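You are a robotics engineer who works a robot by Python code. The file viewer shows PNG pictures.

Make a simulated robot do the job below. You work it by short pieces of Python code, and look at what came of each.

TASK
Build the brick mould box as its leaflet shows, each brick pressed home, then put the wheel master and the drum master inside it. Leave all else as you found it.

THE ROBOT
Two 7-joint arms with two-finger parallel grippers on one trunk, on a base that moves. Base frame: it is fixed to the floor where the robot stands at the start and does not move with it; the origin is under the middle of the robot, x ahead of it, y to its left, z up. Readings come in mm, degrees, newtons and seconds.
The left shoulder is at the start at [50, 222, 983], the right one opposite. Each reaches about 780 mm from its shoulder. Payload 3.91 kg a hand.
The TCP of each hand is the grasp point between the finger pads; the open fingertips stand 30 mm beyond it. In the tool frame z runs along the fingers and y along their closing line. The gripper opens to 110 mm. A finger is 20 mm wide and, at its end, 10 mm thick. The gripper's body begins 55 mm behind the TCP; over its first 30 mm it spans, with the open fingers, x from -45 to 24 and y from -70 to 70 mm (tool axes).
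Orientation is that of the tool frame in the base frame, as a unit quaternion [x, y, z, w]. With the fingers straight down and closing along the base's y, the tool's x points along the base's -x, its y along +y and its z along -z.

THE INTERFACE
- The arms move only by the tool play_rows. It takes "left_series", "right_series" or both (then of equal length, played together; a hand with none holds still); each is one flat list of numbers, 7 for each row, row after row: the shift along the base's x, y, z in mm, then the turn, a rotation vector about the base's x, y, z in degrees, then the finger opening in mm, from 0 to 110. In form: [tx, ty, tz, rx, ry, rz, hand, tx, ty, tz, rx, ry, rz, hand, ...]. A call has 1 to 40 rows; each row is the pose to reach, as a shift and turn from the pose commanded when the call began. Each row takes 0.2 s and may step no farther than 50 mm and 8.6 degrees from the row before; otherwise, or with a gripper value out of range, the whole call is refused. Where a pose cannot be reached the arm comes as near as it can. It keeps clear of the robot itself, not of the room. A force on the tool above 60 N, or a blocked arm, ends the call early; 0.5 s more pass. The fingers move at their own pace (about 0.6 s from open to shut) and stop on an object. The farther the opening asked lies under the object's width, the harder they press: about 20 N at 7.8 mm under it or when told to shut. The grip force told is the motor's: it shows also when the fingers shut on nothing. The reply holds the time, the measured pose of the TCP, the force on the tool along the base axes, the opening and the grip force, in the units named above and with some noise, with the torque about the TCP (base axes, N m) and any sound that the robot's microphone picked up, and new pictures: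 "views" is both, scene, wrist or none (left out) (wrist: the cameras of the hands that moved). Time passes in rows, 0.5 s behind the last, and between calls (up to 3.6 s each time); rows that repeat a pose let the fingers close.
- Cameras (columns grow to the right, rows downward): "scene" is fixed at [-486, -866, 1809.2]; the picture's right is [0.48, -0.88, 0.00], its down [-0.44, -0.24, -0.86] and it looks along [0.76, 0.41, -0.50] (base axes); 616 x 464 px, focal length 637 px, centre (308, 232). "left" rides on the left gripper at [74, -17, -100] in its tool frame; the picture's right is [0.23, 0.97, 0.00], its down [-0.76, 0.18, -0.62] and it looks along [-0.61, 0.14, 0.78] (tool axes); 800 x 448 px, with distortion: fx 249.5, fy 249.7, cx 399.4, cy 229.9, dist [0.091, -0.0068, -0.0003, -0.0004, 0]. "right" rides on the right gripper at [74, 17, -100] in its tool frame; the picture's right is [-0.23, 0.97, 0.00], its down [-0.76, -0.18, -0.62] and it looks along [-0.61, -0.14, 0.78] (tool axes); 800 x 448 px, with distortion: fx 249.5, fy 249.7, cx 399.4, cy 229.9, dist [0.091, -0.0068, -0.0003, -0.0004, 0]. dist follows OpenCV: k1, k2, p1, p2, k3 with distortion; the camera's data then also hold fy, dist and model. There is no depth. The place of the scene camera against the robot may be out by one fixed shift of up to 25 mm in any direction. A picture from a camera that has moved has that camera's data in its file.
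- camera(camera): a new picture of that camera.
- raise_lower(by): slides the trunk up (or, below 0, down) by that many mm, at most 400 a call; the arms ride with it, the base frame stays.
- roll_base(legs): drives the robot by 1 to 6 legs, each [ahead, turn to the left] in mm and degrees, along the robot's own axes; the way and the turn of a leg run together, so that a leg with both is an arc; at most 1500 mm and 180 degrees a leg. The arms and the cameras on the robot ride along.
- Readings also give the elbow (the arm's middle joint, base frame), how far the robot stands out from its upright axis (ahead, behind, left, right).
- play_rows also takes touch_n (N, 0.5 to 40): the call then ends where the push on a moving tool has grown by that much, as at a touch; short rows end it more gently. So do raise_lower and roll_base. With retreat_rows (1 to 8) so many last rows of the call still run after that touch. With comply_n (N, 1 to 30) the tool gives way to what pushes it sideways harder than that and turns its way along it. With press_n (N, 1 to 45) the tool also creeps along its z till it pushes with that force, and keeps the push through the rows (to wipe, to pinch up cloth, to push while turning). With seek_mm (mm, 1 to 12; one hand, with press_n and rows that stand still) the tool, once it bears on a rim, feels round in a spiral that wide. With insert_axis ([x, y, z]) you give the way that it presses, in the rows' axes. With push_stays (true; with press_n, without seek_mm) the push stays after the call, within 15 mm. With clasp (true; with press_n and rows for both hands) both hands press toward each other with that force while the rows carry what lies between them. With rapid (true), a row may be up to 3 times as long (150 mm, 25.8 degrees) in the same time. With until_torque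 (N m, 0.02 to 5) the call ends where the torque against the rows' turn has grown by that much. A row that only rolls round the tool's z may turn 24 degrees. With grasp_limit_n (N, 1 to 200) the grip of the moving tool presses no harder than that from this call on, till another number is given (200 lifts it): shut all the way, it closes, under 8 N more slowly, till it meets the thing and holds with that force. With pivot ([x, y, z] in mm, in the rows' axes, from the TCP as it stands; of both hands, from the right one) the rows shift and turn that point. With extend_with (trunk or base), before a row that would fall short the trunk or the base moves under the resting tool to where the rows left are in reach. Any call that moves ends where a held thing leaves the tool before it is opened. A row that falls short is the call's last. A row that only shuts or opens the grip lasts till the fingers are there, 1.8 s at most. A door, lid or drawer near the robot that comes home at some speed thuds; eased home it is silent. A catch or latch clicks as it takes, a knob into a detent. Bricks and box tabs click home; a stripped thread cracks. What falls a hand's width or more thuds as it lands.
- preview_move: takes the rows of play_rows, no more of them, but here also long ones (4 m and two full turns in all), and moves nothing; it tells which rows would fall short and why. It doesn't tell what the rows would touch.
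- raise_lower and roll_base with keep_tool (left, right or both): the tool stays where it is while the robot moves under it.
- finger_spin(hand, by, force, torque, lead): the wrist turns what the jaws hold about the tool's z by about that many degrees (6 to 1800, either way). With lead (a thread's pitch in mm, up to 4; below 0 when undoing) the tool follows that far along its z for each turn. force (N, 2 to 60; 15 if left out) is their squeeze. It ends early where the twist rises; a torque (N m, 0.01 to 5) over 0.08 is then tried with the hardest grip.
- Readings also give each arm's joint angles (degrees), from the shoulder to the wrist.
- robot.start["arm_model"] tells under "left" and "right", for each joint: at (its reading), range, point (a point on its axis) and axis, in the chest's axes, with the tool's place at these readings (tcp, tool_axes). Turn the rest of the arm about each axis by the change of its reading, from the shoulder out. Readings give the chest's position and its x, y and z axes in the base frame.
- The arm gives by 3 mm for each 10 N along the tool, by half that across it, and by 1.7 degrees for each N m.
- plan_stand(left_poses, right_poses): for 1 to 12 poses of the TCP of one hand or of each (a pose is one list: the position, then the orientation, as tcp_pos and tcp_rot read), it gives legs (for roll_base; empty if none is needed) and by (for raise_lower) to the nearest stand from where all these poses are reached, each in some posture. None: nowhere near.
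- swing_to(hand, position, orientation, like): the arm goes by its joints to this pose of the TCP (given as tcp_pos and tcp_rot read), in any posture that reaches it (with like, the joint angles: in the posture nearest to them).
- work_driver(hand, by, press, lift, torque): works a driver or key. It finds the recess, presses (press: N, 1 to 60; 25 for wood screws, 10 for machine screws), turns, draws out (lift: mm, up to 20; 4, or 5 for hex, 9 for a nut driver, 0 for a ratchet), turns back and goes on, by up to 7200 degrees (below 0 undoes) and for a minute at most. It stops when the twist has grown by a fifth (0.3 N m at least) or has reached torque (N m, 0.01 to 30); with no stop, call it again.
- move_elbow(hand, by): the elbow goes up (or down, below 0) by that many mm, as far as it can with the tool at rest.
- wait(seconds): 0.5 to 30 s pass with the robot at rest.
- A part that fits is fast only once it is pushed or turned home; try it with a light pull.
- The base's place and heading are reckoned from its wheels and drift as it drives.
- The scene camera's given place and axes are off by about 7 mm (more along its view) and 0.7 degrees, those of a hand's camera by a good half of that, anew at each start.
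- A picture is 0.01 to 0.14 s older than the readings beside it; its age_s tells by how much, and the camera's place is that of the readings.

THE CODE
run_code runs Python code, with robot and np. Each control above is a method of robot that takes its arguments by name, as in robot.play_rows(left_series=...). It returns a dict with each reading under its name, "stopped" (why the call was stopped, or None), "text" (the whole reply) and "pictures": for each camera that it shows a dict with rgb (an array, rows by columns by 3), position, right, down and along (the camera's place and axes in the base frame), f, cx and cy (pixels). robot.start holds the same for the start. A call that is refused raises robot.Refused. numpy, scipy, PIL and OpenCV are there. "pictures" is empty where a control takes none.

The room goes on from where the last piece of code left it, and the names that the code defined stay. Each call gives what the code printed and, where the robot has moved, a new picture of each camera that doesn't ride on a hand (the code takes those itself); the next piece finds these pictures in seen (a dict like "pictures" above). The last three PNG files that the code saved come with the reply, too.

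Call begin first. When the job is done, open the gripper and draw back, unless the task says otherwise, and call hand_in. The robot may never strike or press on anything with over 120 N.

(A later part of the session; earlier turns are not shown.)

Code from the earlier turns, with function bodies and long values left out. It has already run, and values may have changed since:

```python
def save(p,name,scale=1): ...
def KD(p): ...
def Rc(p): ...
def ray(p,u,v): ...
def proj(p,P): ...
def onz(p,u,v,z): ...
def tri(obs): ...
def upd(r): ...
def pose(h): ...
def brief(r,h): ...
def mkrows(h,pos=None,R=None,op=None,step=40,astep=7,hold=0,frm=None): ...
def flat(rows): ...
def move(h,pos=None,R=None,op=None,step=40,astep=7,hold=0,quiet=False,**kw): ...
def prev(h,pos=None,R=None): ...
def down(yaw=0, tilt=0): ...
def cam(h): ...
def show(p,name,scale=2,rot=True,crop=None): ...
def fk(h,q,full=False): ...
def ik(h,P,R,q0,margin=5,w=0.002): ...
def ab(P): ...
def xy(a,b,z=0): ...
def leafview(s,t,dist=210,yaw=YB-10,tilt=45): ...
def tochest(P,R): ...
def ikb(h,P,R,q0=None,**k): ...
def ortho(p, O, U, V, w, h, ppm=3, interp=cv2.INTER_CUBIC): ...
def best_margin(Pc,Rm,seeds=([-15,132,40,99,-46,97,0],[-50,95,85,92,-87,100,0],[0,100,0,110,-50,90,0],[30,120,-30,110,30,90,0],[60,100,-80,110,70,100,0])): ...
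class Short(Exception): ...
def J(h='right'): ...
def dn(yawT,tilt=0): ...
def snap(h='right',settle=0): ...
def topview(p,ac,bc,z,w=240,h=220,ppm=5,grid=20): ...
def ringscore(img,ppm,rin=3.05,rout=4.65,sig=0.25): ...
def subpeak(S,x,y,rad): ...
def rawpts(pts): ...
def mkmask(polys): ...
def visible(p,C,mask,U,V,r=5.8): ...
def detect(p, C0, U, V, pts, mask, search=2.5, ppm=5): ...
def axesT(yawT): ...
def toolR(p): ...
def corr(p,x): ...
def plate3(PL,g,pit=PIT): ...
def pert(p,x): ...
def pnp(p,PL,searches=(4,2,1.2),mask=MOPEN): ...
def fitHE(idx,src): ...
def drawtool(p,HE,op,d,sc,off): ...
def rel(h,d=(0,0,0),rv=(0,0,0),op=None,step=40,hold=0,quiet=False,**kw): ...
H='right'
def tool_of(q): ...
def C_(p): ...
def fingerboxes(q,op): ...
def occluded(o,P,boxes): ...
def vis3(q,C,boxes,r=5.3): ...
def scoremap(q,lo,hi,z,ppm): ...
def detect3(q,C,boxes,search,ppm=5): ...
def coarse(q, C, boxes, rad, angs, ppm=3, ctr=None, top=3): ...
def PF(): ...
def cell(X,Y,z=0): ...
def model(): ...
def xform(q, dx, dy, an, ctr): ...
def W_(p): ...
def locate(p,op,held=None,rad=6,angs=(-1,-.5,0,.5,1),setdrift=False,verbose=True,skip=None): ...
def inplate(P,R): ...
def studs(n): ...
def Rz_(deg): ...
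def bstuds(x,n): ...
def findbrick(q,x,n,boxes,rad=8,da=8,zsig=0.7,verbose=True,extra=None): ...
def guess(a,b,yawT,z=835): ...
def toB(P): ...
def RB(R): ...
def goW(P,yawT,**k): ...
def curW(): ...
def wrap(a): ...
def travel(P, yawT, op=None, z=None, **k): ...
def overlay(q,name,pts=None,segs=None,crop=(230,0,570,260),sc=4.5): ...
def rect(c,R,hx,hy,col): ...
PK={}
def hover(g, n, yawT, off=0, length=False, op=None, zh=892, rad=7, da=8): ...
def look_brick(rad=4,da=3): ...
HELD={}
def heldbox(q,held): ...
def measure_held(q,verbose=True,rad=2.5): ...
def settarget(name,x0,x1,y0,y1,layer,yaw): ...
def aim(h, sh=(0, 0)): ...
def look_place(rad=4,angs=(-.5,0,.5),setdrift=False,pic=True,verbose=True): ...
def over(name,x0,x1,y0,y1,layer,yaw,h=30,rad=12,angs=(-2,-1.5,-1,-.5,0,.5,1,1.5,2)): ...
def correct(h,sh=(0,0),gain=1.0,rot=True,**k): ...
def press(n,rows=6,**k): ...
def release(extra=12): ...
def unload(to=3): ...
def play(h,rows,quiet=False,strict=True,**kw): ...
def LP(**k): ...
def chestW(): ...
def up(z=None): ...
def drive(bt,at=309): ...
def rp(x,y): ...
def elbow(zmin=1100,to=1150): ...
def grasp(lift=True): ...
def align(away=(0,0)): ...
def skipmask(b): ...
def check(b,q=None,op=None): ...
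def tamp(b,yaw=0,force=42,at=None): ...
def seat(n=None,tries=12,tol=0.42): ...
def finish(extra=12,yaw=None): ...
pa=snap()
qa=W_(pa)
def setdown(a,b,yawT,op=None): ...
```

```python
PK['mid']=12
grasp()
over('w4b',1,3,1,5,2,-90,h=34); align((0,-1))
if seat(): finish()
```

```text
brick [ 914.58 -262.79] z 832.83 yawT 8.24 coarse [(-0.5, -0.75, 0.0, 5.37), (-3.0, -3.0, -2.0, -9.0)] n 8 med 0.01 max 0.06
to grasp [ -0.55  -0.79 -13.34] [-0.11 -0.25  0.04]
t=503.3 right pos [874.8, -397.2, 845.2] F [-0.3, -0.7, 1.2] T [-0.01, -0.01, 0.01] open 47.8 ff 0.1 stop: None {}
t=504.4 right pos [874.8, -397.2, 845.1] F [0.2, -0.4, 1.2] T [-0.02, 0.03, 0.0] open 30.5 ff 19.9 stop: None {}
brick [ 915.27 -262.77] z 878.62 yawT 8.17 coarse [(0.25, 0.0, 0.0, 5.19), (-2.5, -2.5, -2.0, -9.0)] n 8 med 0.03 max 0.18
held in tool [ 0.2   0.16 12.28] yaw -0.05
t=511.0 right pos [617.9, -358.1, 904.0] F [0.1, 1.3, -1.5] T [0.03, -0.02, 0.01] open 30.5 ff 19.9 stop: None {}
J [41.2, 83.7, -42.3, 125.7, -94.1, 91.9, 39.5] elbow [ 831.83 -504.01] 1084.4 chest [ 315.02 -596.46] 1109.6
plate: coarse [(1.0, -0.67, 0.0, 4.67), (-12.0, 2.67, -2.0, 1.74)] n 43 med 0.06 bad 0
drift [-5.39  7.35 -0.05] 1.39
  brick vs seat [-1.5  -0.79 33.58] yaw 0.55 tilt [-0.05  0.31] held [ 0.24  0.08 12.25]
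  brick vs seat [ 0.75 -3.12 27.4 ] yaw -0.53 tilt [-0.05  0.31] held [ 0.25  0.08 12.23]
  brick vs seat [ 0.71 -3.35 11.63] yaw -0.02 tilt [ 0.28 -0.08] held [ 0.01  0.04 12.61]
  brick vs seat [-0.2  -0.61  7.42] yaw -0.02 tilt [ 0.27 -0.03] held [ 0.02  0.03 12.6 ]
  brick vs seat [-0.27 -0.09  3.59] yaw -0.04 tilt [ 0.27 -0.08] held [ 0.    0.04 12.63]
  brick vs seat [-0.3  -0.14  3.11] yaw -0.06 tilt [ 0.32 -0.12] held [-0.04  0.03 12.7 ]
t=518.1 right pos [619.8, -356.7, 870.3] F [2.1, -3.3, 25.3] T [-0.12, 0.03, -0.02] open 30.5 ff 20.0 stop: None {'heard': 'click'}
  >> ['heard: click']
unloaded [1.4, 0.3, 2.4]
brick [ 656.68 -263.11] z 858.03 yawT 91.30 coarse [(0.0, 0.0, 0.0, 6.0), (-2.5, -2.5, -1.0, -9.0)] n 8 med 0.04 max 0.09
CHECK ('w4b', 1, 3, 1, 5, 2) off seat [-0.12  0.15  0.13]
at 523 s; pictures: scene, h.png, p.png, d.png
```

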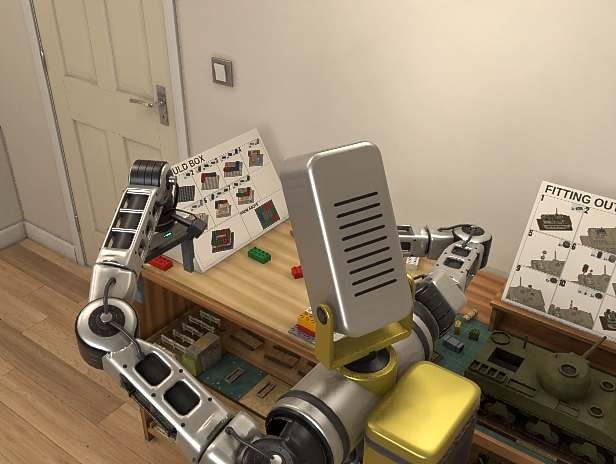

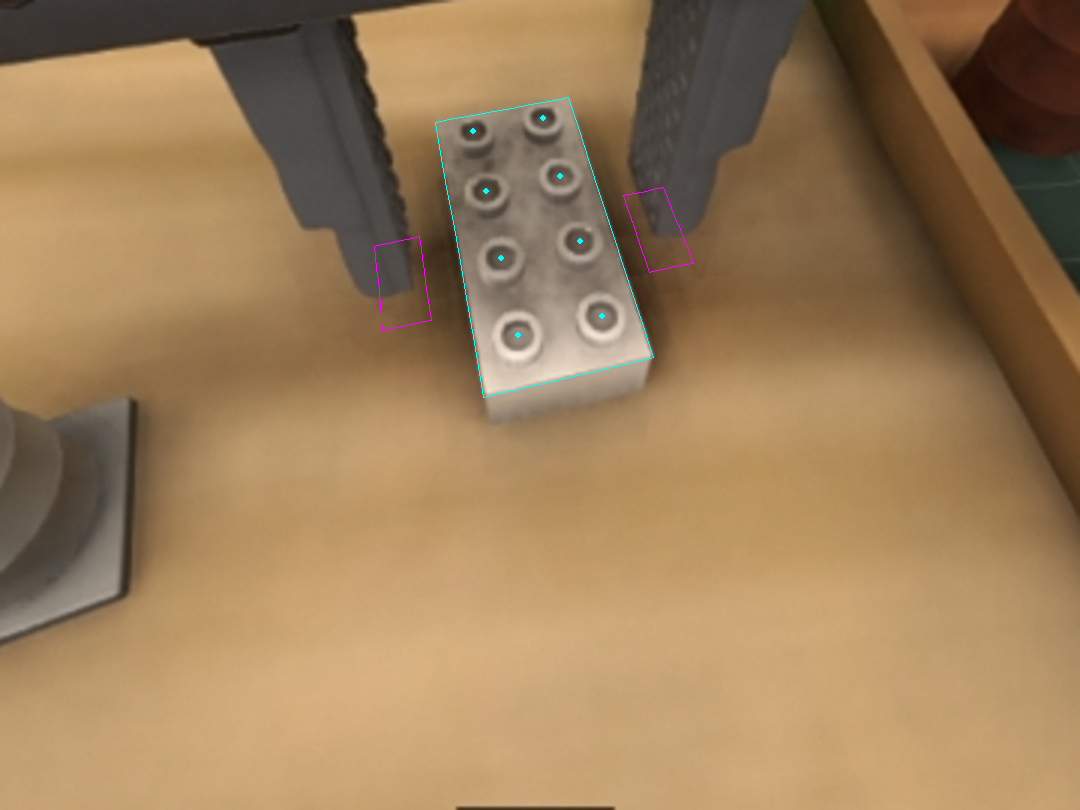

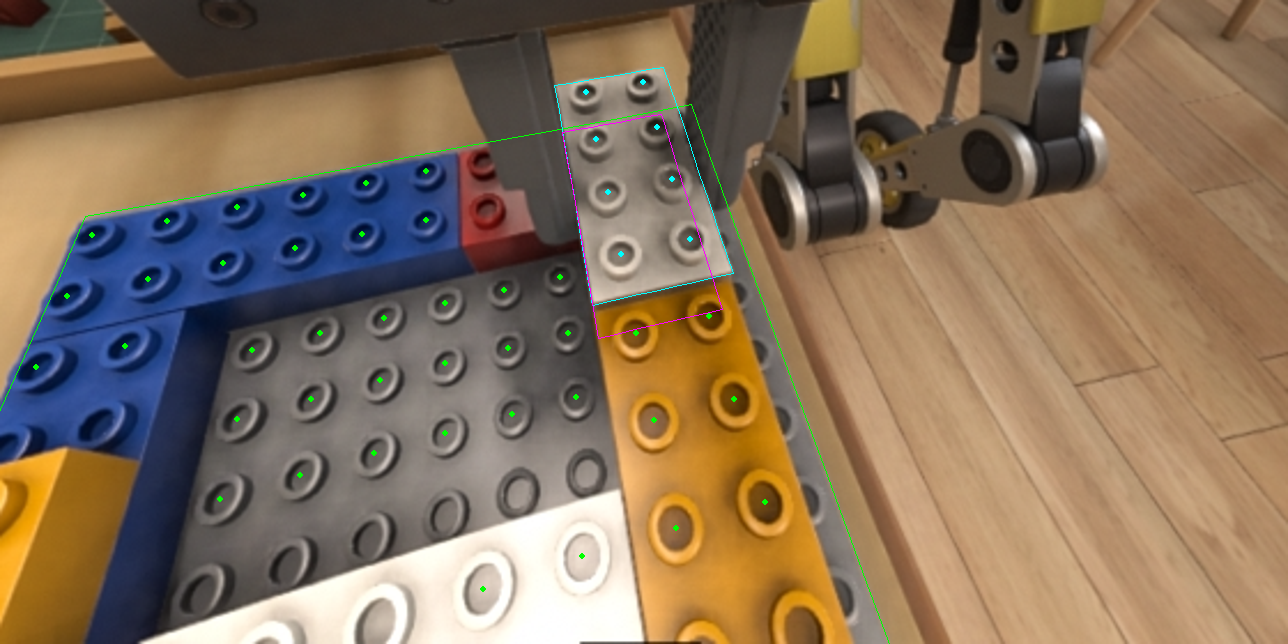

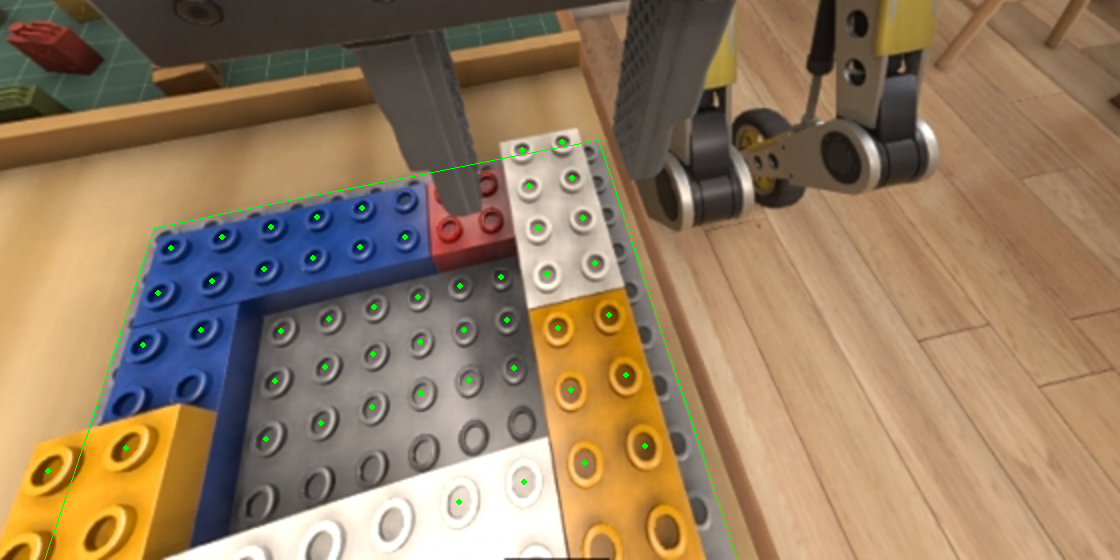

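```python
travel(xy(900,-330,960),-20,op=48); elbow()
drive(-190,at=310)
hover(guess(1027,103,-20),6,-20,op=48,zh=915,rad=14)
pw=snap(); show(pw,'a.png')
```

```text
t=527.1 right pos [849.5, -462.4, 957.9] F [-0.7, -0.3, 0.2] T [-0.01, 0.04, 0.0] open 48.0 ff 0.1 stop: None {}
J [47.2, 113.6, -57.0, 96.1, -75.2, 81.3, -82.2] elbow [ 817.26 -614.33] 1187.5 chest [ 315.31 -597.13] 1109.3
drove [[410.28259659106004, 0]] None (array([ 311.02, -195.96]), np.float64(91.28175485303255))
t=533.3 right pos [1044.0, -55.7, 915.9] F [0.5, -0.4, -0.6] T [-0.01, -0.01, -0.04] open 48.0 ff 0.1 stop: None {}
J [41.6, 88.0, -39.0, 48.0, -93.2, 90.9, -109.4] elbow [ 834.82 -114.96] 1100.9 chest [ 317.67 -192.52] 1107.7
brick [1025.17  113.8 ] z 833.10 yawT -19.44 coarse [(0.0, 10.75, 1.0, 4.97), (14.0, 3.5, 1.0, 4.08)] n 12 med 0.03 max 0.10
to grasp [ -0.81  11.58 -69.46] [0.21 0.14 0.63]
at 533 s; pictures: scene, h.png, a.png
```

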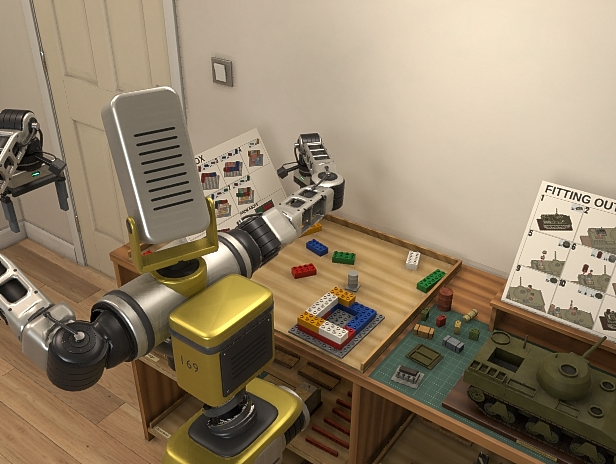

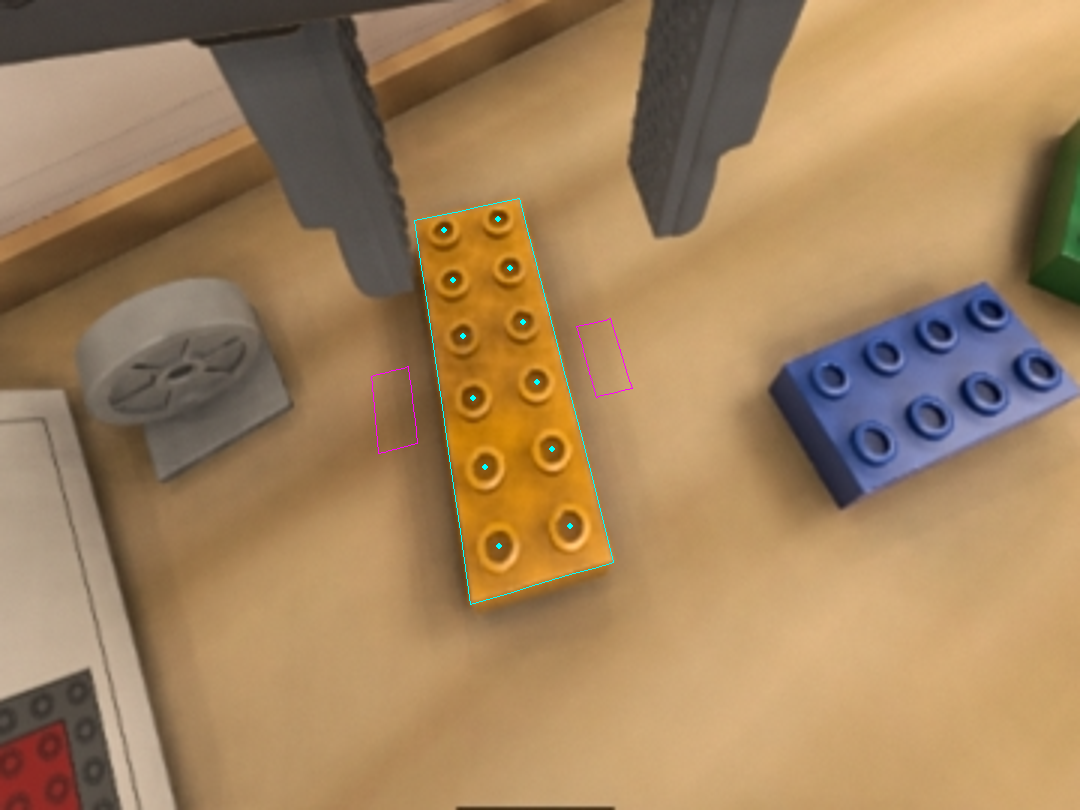

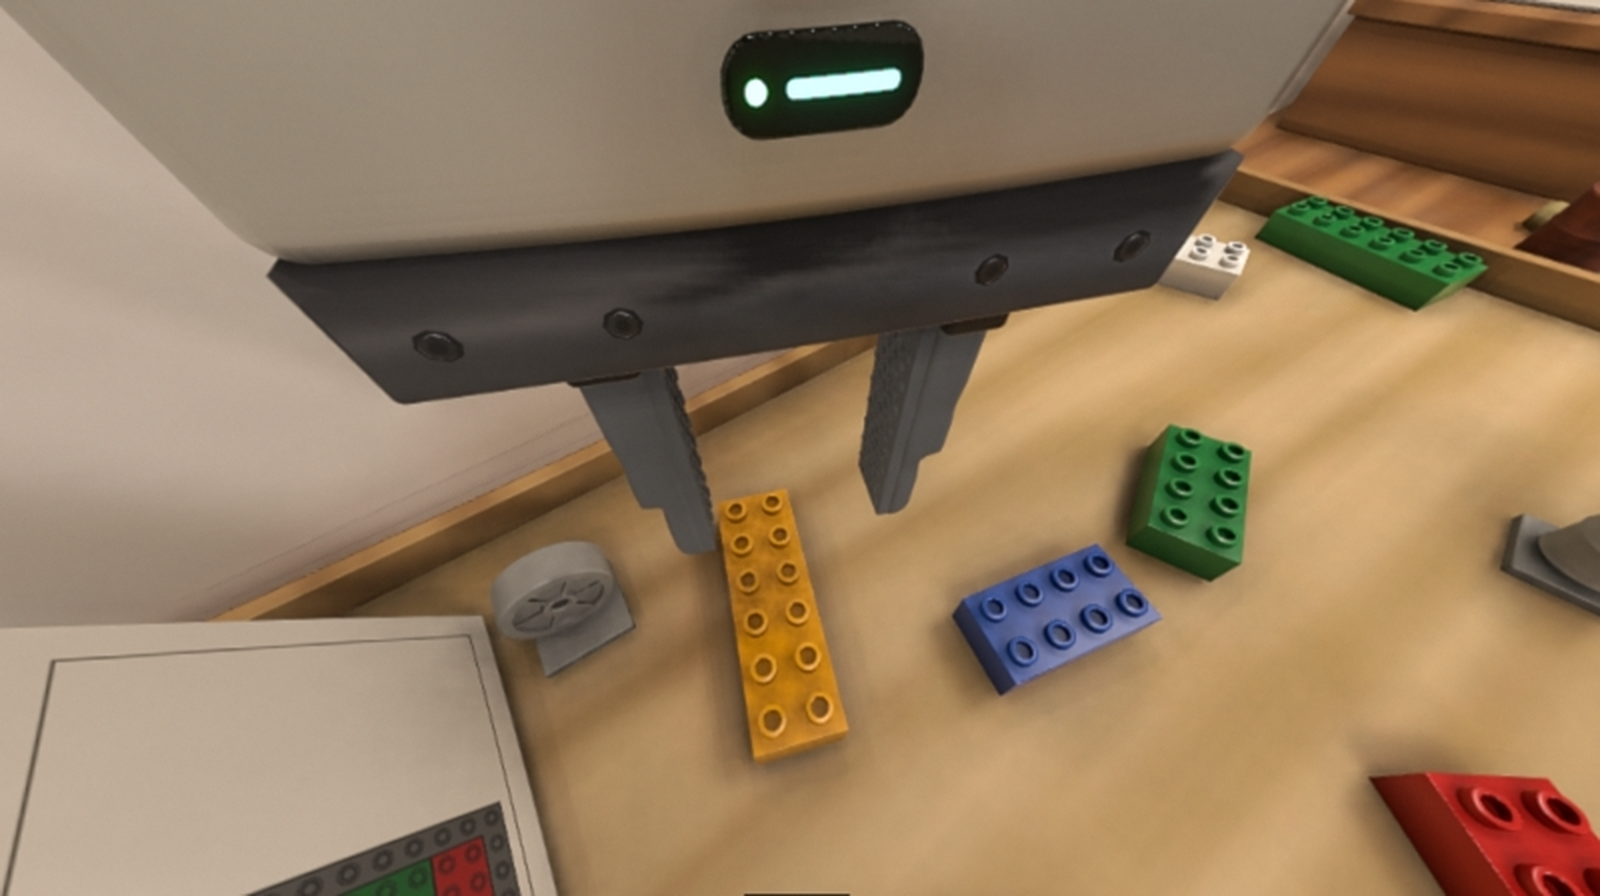

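```python
PK['mid']=15
grasp()
travel(xy(800,100,960),0); elbow()
drive(-600,at=311)
over('y6',3,9,1,3,2,0,h=36,rad=14); align((1,0))
```

```text
brick [1025.46  112.95] z 832.35 yawT -19.41 coarse [(0.25, -1.0, 0.0, 4.93), (-3.0, -3.0, -2.0, -9.0)] n 12 med 0.04 max 0.10
to grasp [ -0.34  -0.09 -69.98] [-0.18  0.03  0.05]
brick [1025.42  113.37] z 832.66 yawT -19.50 coarse [(0.25, 0.25, 0.0, 5.18), (-3.0, -3.0, -2.0, -9.0)] n 12 med 0.05 max 0.09
to grasp [ -0.45   2.14 -14.69] [-0.19 -0.02  0.1 ]
t=537.2 right pos [1041.6, -47.0, 846.7] F [-0.2, 0.8, 1.5] T [-0.02, 0.01, 0.0] open 48.0 ff 0.1 stop: None {}
t=538.6 right pos [1041.6, -45.1, 847.7] F [-0.1, -0.5, 0.8] T [0.01, -0.03, -0.02] open 30.8 ff 19.3 stop: None {}
brick [1025.13  113.31] z 878.24 yawT -19.88 coarse [(0.5, 0.0, 0.0, 4.95), (-2.5, -2.5, -2.0, -9.0)] n 12 med 0.05 max 0.16
held in tool [-0.41  0.17 13.17] yaw -0.33
t=543.2 right pos [818.2, -23.1, 960.6] F [0.5, -0.1, 0.0] T [0.0, 0.05, -0.01] open 30.8 ff 19.2 stop: None {}
J [44.4, 110.3, -48.7, 111.3, -77.0, 82.8, -83.0] elbow [ 824.86 -197.9 ] 1179.9 chest [ 317.39 -191.24] 1110.5
drove [[0, -1.2497725647033207], [-405.517985095567, 0]] None (array([ 308.81, -599.  ]), np.float64(89.58147613553915))
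t=550.0 right pos [679.5, -382.2, 907.9] F [0.1, 0.8, -0.4] T [0.01, -0.01, -0.02] open 30.8 ff 19.5 stop: None {}
J [37.3, 93.0, -41.5, 118.8, -89.9, 85.4, -65.4] elbow [ 830.46 -552.65] 1117.9 chest [ 304.64 -595.88] 1110.8
plate: coarse [(3.33, -0.67, -0.5, 4.67), (-12.33, 1.33, -0.5, 3.98)] n 44 med 0.06 bad 0
drift [-5.75  8.91 -0.57] 2.14
  brick vs seat [-1.23  0.68 35.58] yaw 0.74 tilt [ 0.06 -0.04] held [-0.79  0.18 13.51]
  brick vs seat [ 3.28  0.61 26.95] yaw -0.08 tilt [ 0.04 -0.04] held [-0.79  0.19 13.5 ]
  brick vs seat [ 2.58  0.12 12.62] yaw -0.05 tilt [ 0.06 -0.04] held [-0.8   0.18 13.52]
  brick vs seat [-0.14  0.53  8.17] yaw -0.04 tilt [ 0.05 -0.  ] held [-0.8   0.19 13.51]
at 553 s; pictures: scene, h.png, p.png
```

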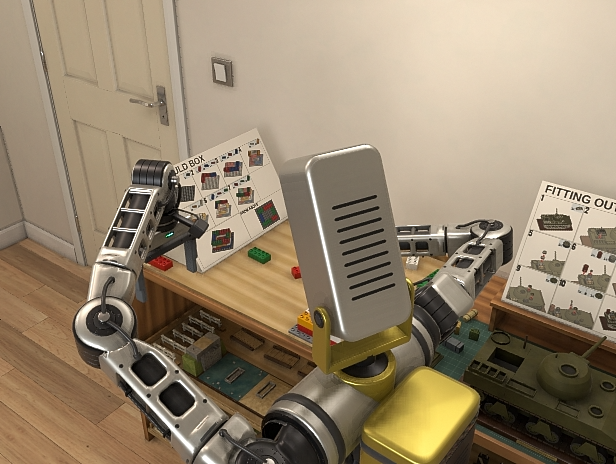

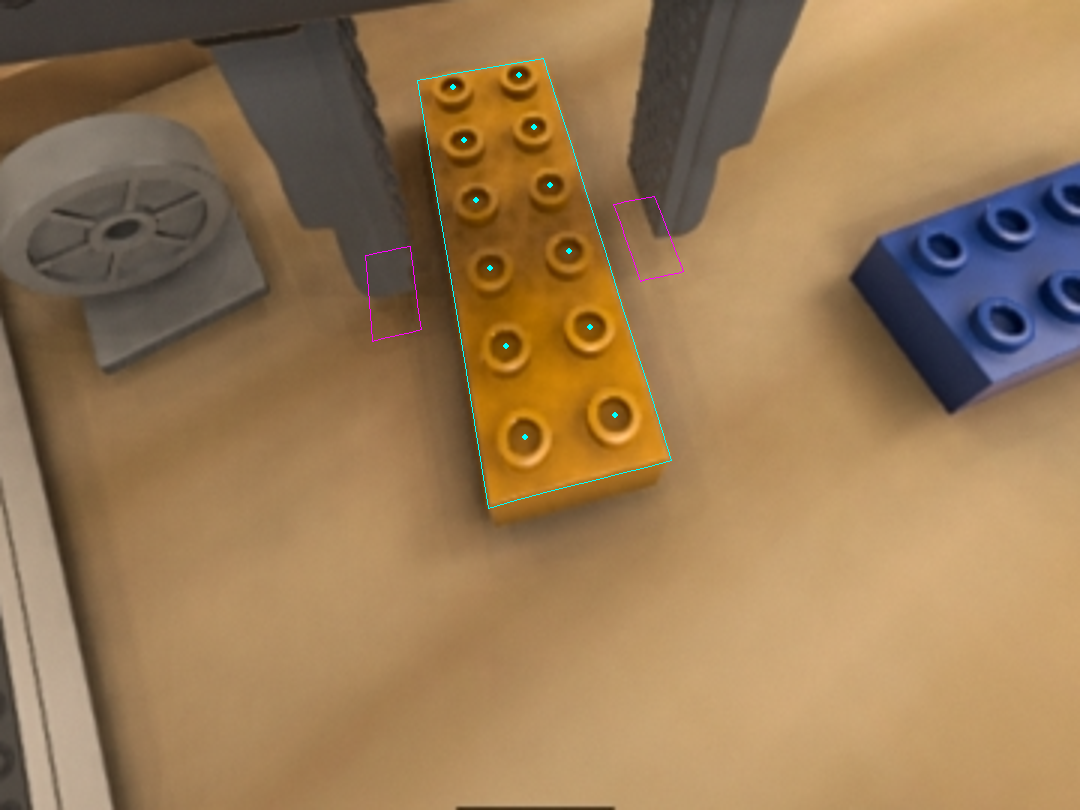

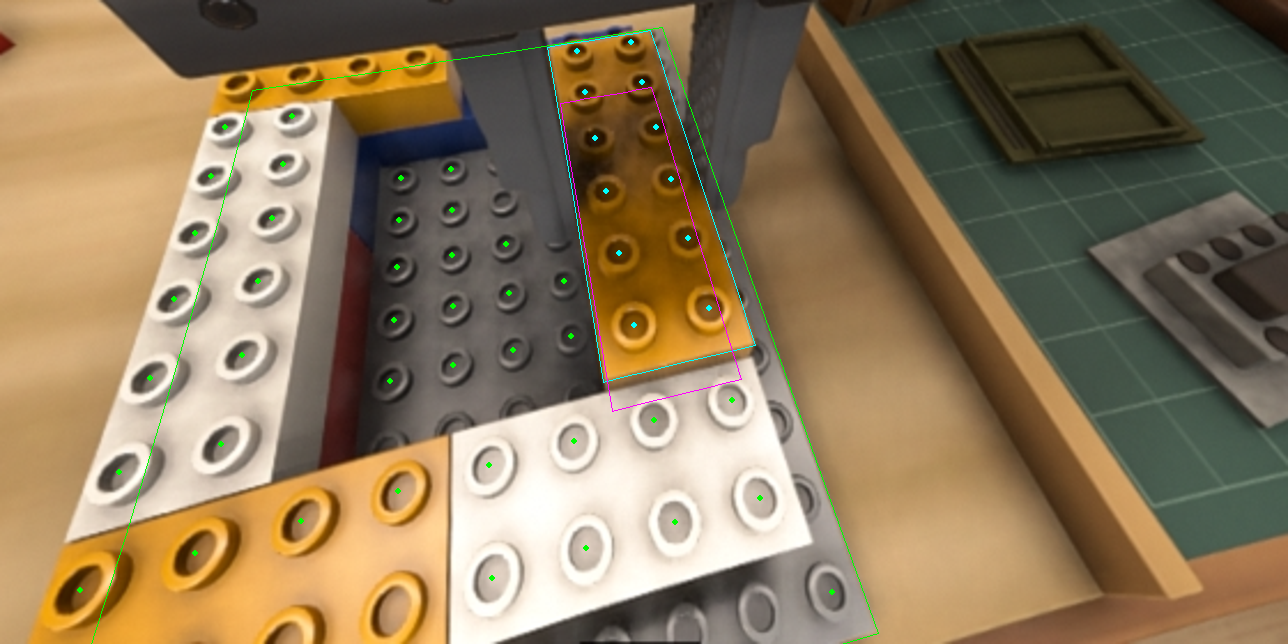

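```python
if seat(): finish()
```

```text
brick vs seat [ 0.02 -0.01  3.33] yaw -0.07 tilt [ 0.05 -0.07] held [-0.77  0.2  13.46]
  brick vs seat [-0.07 -0.04  3.25] yaw -0.09 tilt [ 0.15 -0.14] held [-0.72  0.2  13.37]
t=557.6 right pos [680.5, -382.8, 875.3] F [-0.2, -4.2, 20.1] T [-0.09, 0.06, 0.01] open 30.8 ff 19.3 stop: None {}
unloaded [-0.6, 0.1, 1.8]
brick [ 721.13 -277.72] z 860.81 yawT 1.35 coarse [(1.25, -0.5, 0.0, 4.31), (-2.5, -2.5, -1.0, -9.0)] n 12 med 0.04 max 0.13
CHECK ('y6', 3, 9, 1, 3, 2) off seat [-0.05 -0.03  2.91]
to tamp [ -0.3   -0.89 -10.91]
t=567.1 right pos [681.3, -381.7, 888.1] F [-1.0, -5.6, 40.8] T [-0.36, 0.18, -0.02] open 0.1 ff 15.9 stop: None {'heard': 'click'}
  >> ['heard: click']
unloaded [-0.3, -0.9, 3.0]
brick [ 721.22 -277.65] z 857.68 yawT 1.33 coarse [(0.0, 0.0, 0.0, 5.23), (-2.5, -2.5, -1.0, -9.0)] n 12 med 0.05 max 0.13
CHECK ('y6', 3, 9, 1, 3, 2) off seat [ 0.05  0.03 -0.22]
tamp (True, array([ 0.05,  0.03, -0.22]))
at 572 s; pictures: scene, p.png, d.png
```

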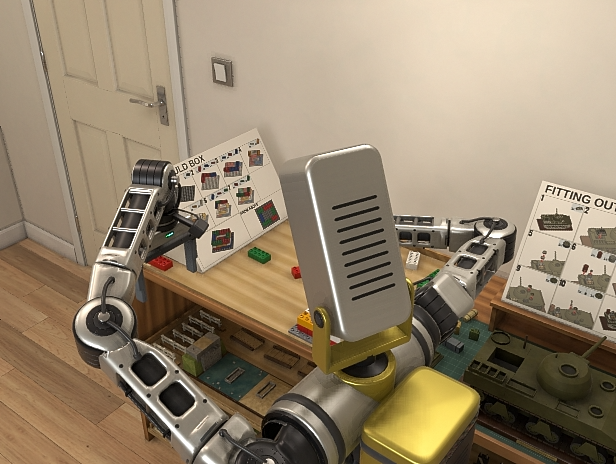

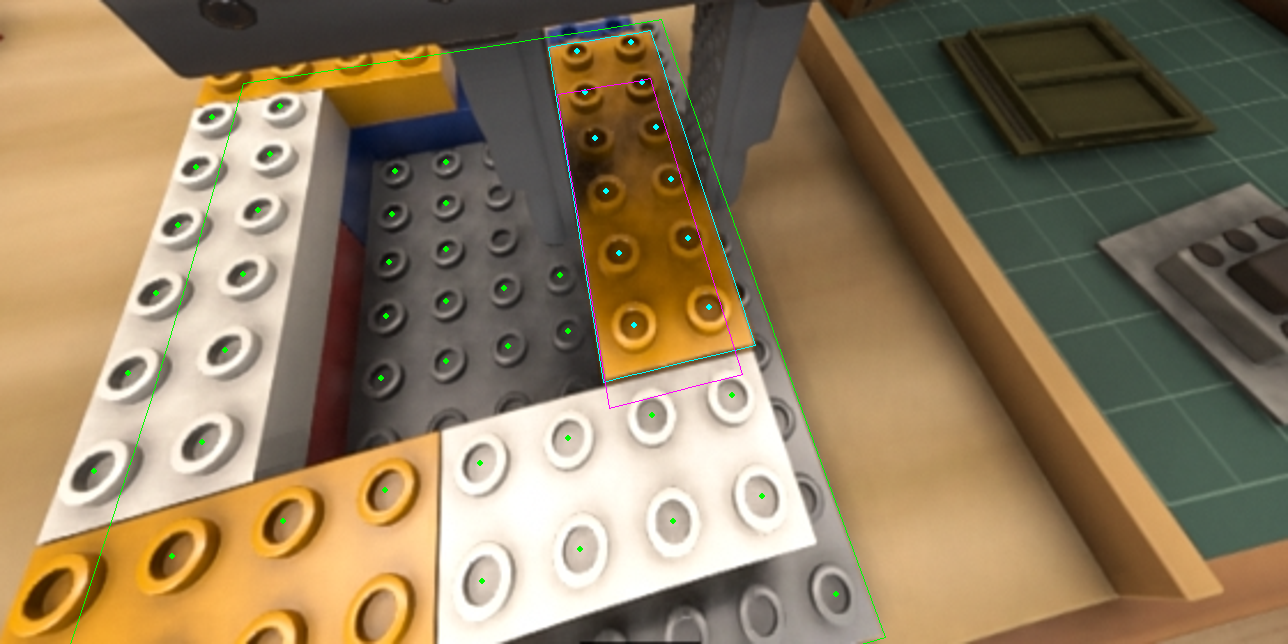

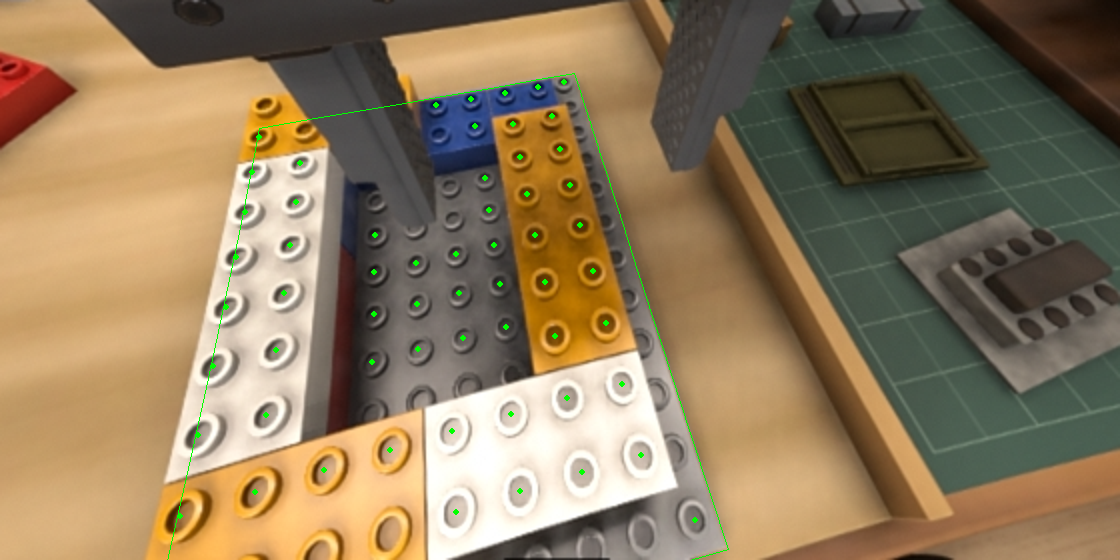

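```python
travel(xy(850,-400,960),21,op=48); elbow()
drive(-290,at=311)
hover(guess(1076,-234,21),4,21,off=-14.5,op=48,zh=900,rad=14)
```

```text
t=575.1 right pos [787.1, -525.9, 961.8] F [0.3, 0.1, -0.2] T [-0.02, -0.01, 0.01] open 48.1 ff 0.1 stop: None {}
J [48.7, 126.9, -63.2, 113.0, -70.7, 74.2, -121.7] elbow [ 773.42 -681.45] 1224.8 chest [ 306.33 -596.45] 1110.2
drove [[313.72458075725854, 0]] None (array([ 310.6, -286.9]), np.float64(90.43765692359503))
t=582.5 right pos [1024.0, -404.2, 901.2] F [-1.3, -0.2, 0.4] T [-0.03, 0.01, 0.01] open 48.1 ff 0.0 stop: None {}
J [81.5, 119.5, -95.0, 58.9, -79.9, 81.6, -172.3] elbow [ 803.81 -371.8 ] 1128.5 chest [ 316.68 -279.77] 1111.3
brick [1082.64 -234.43] z 833.26 yawT 22.07 coarse [(7.0, -1.25, 1.0, 5.1), (-8.5, -5.25, 1.0, 4.07)] n 8 med 0.03 max 0.08
to grasp [  6.25  -1.6  -54.28] [0.09 0.03 0.69]
at 582 s; pictures: scene, h.png
```

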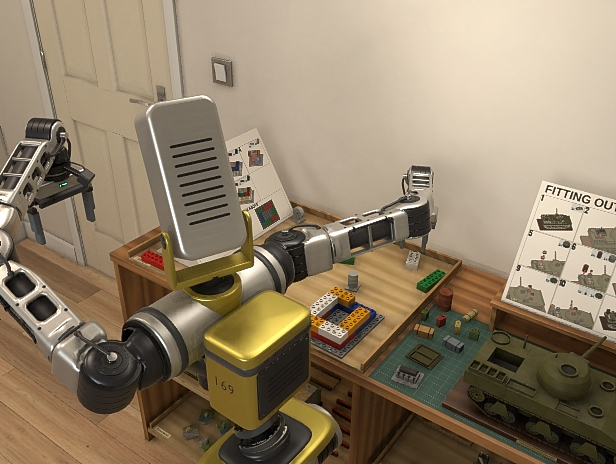

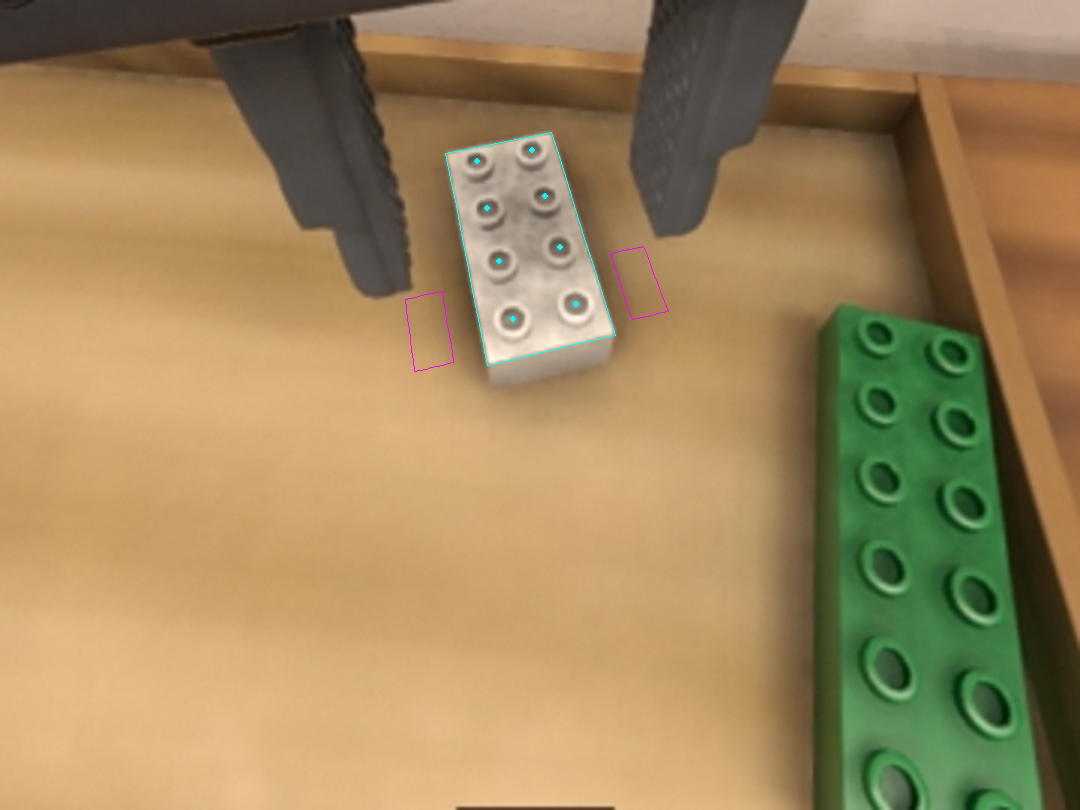

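```python
PK['off']=-16; PK['mid']=14
elbow(1200,1165); look_brick(3,2)
grasp()
travel(xy(830,30,960),-90); elbow()
drive(-600,at=311)
over('w4a',9,11,1,5,2,-90,h=36,rad=14); align((1,-0.7))
```

```text
J [81.5, 119.5, -95.0, 58.9, -79.9, 81.6, -172.3] elbow [ 803.81 -371.8 ] 1128.5 chest [ 316.68 -279.77] 1111.3
brick [1082.75 -234.39] z 833.11 yawT 22.03 coarse [(0.5, 0.0, 0.0, 5.25), (-3.0, -3.0, -2.0, -9.0)] n 8 med 0.03 max 0.08
to grasp [  4.78  -1.75 -54.24] [0.11 0.05 0.67]
brick [1081.92 -233.71] z 833.21 yawT 22.13 coarse [(-0.25, 0.75, 0.0, 5.41), (-3.0, -3.0, -2.0, -9.0)] n 8 med 0.03 max 0.09
to grasp [  0.23   3.21 -52.81] [0.15 0.08 1.67]
  >> ['right hand out of reach, approached as far as the arm can: row 1 (row 1: joint 7 at its end (1 is at the shoulder); short by 9.0 mm and 2.0 degrees)']
Traceback (most recent call last):
  File "code76", line 4, in <module>
    grasp()
    ~~~~~^^
  File "code63", line 7, in grasp
    rel(H,d+[0,0,down1],PK['rv'],step=12,hold=1,quiet=True)
    ~~~^^^^^^^^^^^^^^^^^^^^^^^^^^^^^^^^^^^^^^^^^^^^^^^^^^^^
  File "code32", line 6, in rel
    return play(h,rows,quiet=quiet,**kw)
  File "code49", line 8, in play
    if strict and ('out of reach' in r['text'] or (r['stopped'] and not touch)): raise Short(r['text'])
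                                                                                 ^^^^^^^^^^^^^^^^^^^^^^
Short: time: 584.1
left_tcp_pos: [339.6, 140.7, 1155.1]
left_tcp_rot: [-0.646, 0.764, 0.0, 0.0]
left_contact_force: [0.2, -0.1, 0.9]
left_torque: [0.0, 0.04, 0.0]
left_opening: 110.1
left_finger_force: 0.2
left_joint angles: [112.8, 6.4, -77.8, 62.6, -75.4, 112.7, -118.3]
left_elbow: [97.1, 37.9, 1226.9]
right_tcp_pos: [1028.3, -407.1, 899.1]
right_tcp_rot: [-0.091, 0.996, -0.001, 0.0]
right_contact_force: [-0.7, -0.7, -0.7]
right_torque: [-0.01, 0.06, 0.02]
right_opening: 48.1
right_finger_force: 0.1
right_joint angles: [99.4, 119.5, -94.4, 56.7, -96.0, 90.5, -172.6]
right_elbow: [745.3, -474.5, 1086.0]
right hand out of reach, approached as far as the arm can: row 1 (row 1: joint 7 at its end (1 is at the shoulder); short by 9.0 mm and 2.0 degrees)
right joints allow a turn about the tool's z of: [350.0, 0.0]
trunk travel left (down, up): [-352.0, 131.0]
robot x, y, heading: [275.5, -323.1, 80.5]
stands out: [512.0, 293.0, 304.0, 804.0]
chest position: [275.1, -319.2, 1111.4]
chest axes: [[0.1657, 0.9862, 0.0], [-0.9862, 0.1657, 0.0], [0.0, 0.0, 1.0]]
stops so far: 2
at 584 s; pictures: scene, h.png
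```

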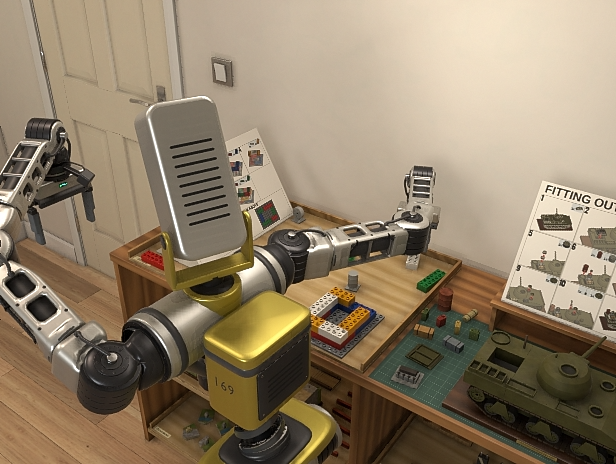

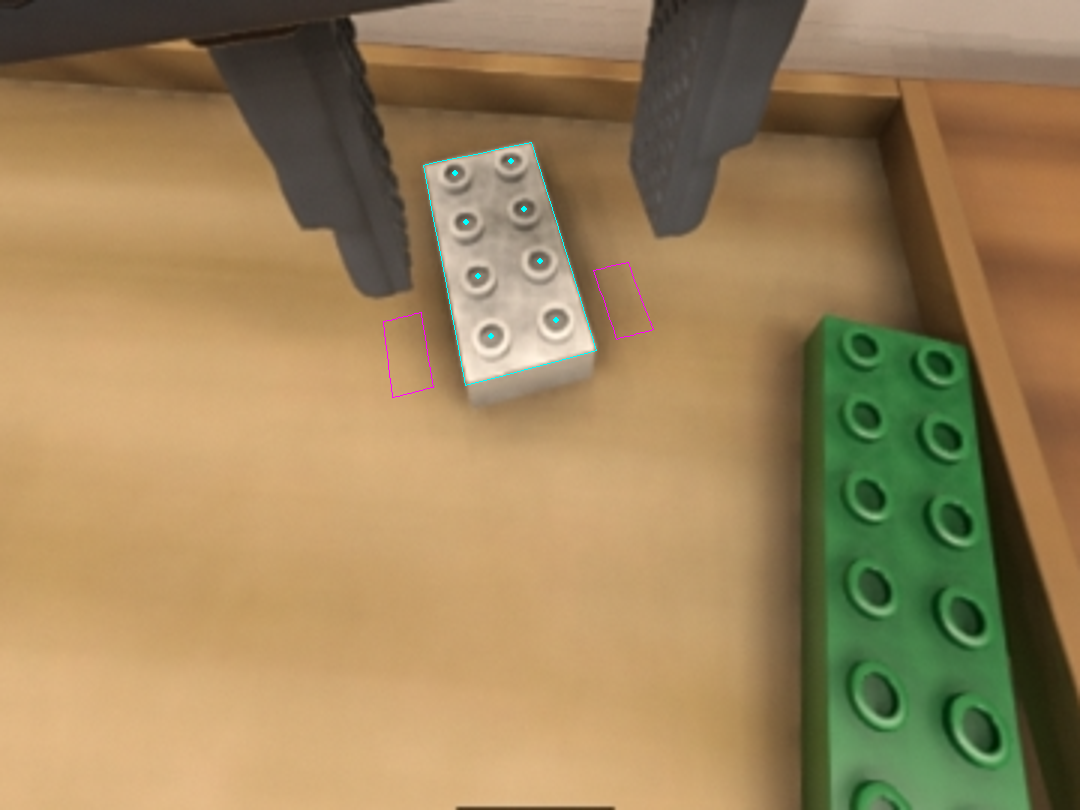

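```python
rel(H,(-10,0,10),(0,0,-10)); travel(xy(950,-170,960),0); 
drive(-395,at=311)
hover(guess(1082,-234,22),4,22,off=-16,op=48,zh=900,rad=7)
```

```text
t=585.0 right pos [1017.9, -407.1, 909.2] F [-0.2, -0.2, -0.8] T [-0.05, 0.01, -0.02] open 48.1 ff 0.1 stop: None {}
t=587.7 right pos [926.5, -316.0, 961.5] F [-0.5, 0.2, 0.4] T [-0.03, -0.02, 0.0] open 48.1 ff 0.1 stop: None {}
J [93.4, 127.7, -83.8, 94.8, -90.9, 99.3, -122.5] elbow [ 783.99 -405.93] 1107.5 chest [ 316.19 -279.13] 1114.4
drove [[-108.74182103537629, 0]] None (array([ 311.36, -396.83]), np.float64(90.39715657501772))
t=593.1 right pos [1031.7, -403.2, 901.4] F [0.5, 0.8, -0.4] T [-0.02, 0.01, 0.0] open 48.1 ff 0.1 stop: None {}
J [88.5, 103.9, -94.3, 50.8, -86.2, 85.8, -164.7] elbow [ 828.47 -407.16] 1111.6 chest [ 313.32 -390.16] 1111.5
brick [1082.38 -235.41] z 833.28 yawT 22.04 coarse [(0.75, -1.5, 0.0, 5.19), (-6.5, 0.5, 0.0, 2.03)] n 8 med 0.02 max 0.10
to grasp [ -2.63  -4.13 -55.08] [0.12 0.06 0.02]
at 593 s; pictures: scene, h.png
```

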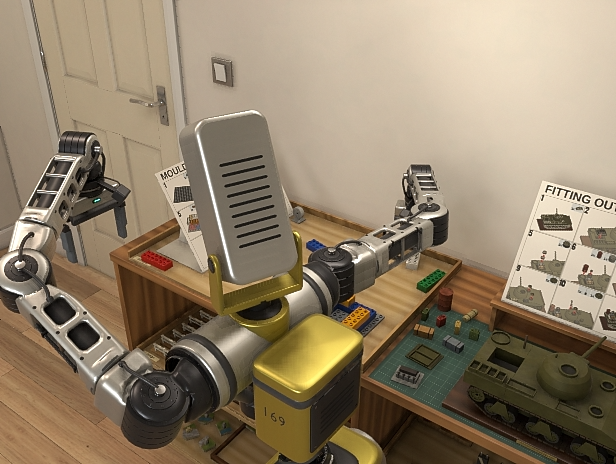

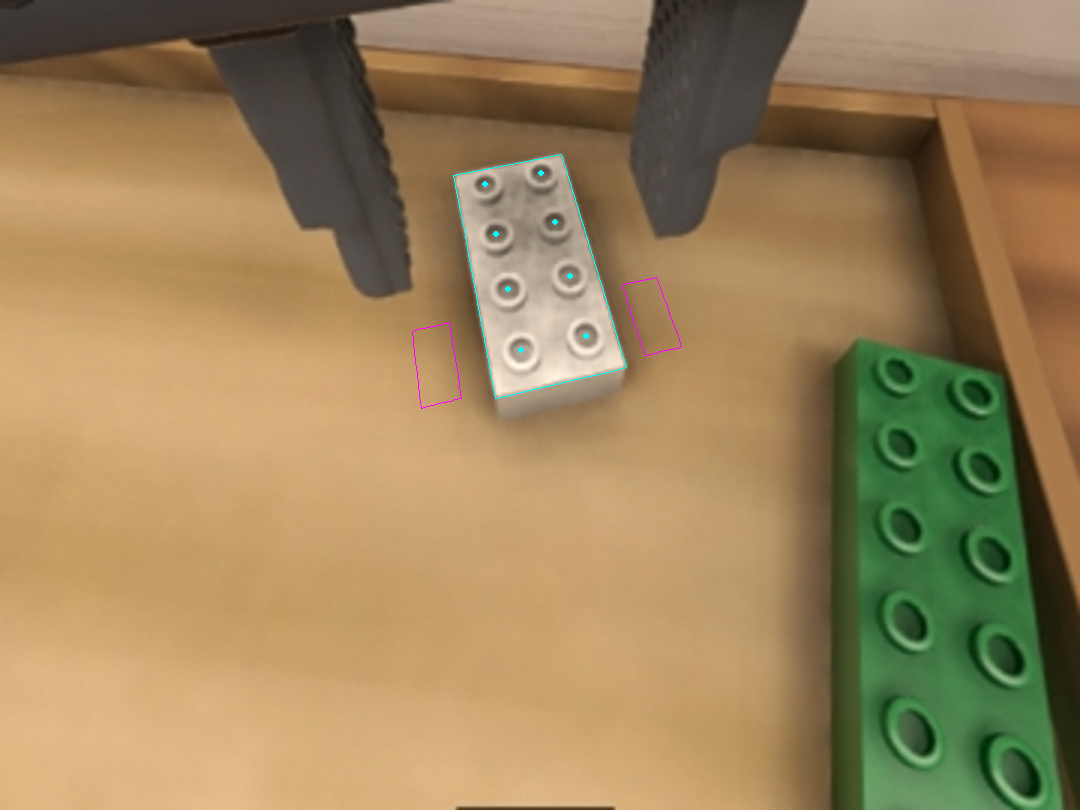

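```python
grasp()
travel(xy(850,-70,960),-90); elbow()
drive(-600,at=311)
over('w4a',9,11,1,5,2,-90,h=36,rad=14); align((1,-0.7))
```

```text
brick [1082.6  -235.64] z 832.79 yawT 22.05 coarse [(0.5, -0.25, 0.0, 5.4), (-3.0, -3.0, -2.0, -9.0)] n 8 med 0.02 max 0.07
to grasp [  0.62  -0.9  -55.34] [0.15 0.09 0.06]
brick [1082.41 -235.69] z 832.94 yawT 21.92 coarse [(0.25, 0.0, 0.0, 5.29), (-3.0, -3.0, -2.0, -9.0)] n 8 med 0.04 max 0.09
to grasp [ -0.61   1.01 -12.3 ] [-0.23 -0.28 -0.03]
t=595.7 right pos [1026.6, -406.4, 846.2] F [0.4, -0.4, -0.4] T [0.02, -0.01, 0.02] open 48.1 ff 0.1 stop: None {}
t=597.1 right pos [1026.5, -406.7, 846.3] F [0.6, 0.2, -0.2] T [0.01, 0.0, 0.02] open 30.6 ff 18.7 stop: None {}
brick [1083.46 -235.29] z 877.59 yawT 21.76 coarse [(0.25, 0.25, 0.0, 5.16), (-2.5, -2.5, -2.0, -9.0)] n 8 med 0.05 max 0.18
held in tool [-16.73   0.2   13.69] yaw -0.17
t=603.9 right pos [844.2, -200.6, 960.3] F [1.3, 0.2, -0.1] T [0.02, -0.01, 0.02] open 30.6 ff 18.5 stop: None {}
J [81.2, 96.5, -73.4, 96.1, -88.3, 97.8, 0.4] elbow [ 835.13 -368.29] 1110.0 chest [ 312.37 -390.6 ] 1101.3
drove [[-202.211983529292, 0]] None (array([ 311.01, -599.76]), np.float64(90.18143775481374))
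t=608.6 right pos [751.0, -360.9, 904.7] F [-0.5, -0.1, -0.1] T [-0.01, 0.01, 0.0] open 30.6 ff 18.7 stop: None {}
J [74.5, 90.4, -76.1, 103.2, -90.3, 88.1, 11.6] elbow [ 830.07 -542.51] 1103.5 chest [ 305.43 -593.55] 1102.9
plate: coarse [(1.33, -3.67, -0.5, 5.11), (-14.0, -2.0, 0.0, 3.78)] n 70 med 0.06 bad 0
drift [-6.94 15.5   0.02] 2.5
  brick vs seat [ 0.28  2.51 32.8 ] yaw 0.44 tilt [0.39 0.11] held [-16.88   0.06  13.96]
  brick vs seat [ 4.64 -2.7  28.42] yaw 0.42 tilt [0.06 0.46] held [-16.65   0.1   13.63]
  brick vs seat [ 2.93 -1.92 27.93] yaw -0.12 tilt [-0.31  0.16] held [-16.29   0.15  13.16]
  brick vs seat [ 2.44 -2.38 11.92] yaw -0.12 tilt [ 0.   -0.24] held [-16.57   0.1   13.53]
  brick vs seat [ 0.72 -0.15  7.73] yaw -0.15 tilt [-0.03 -0.24] held [-16.57   0.11  13.53]
at 612 s; pictures: scene, h.png, p.png
```

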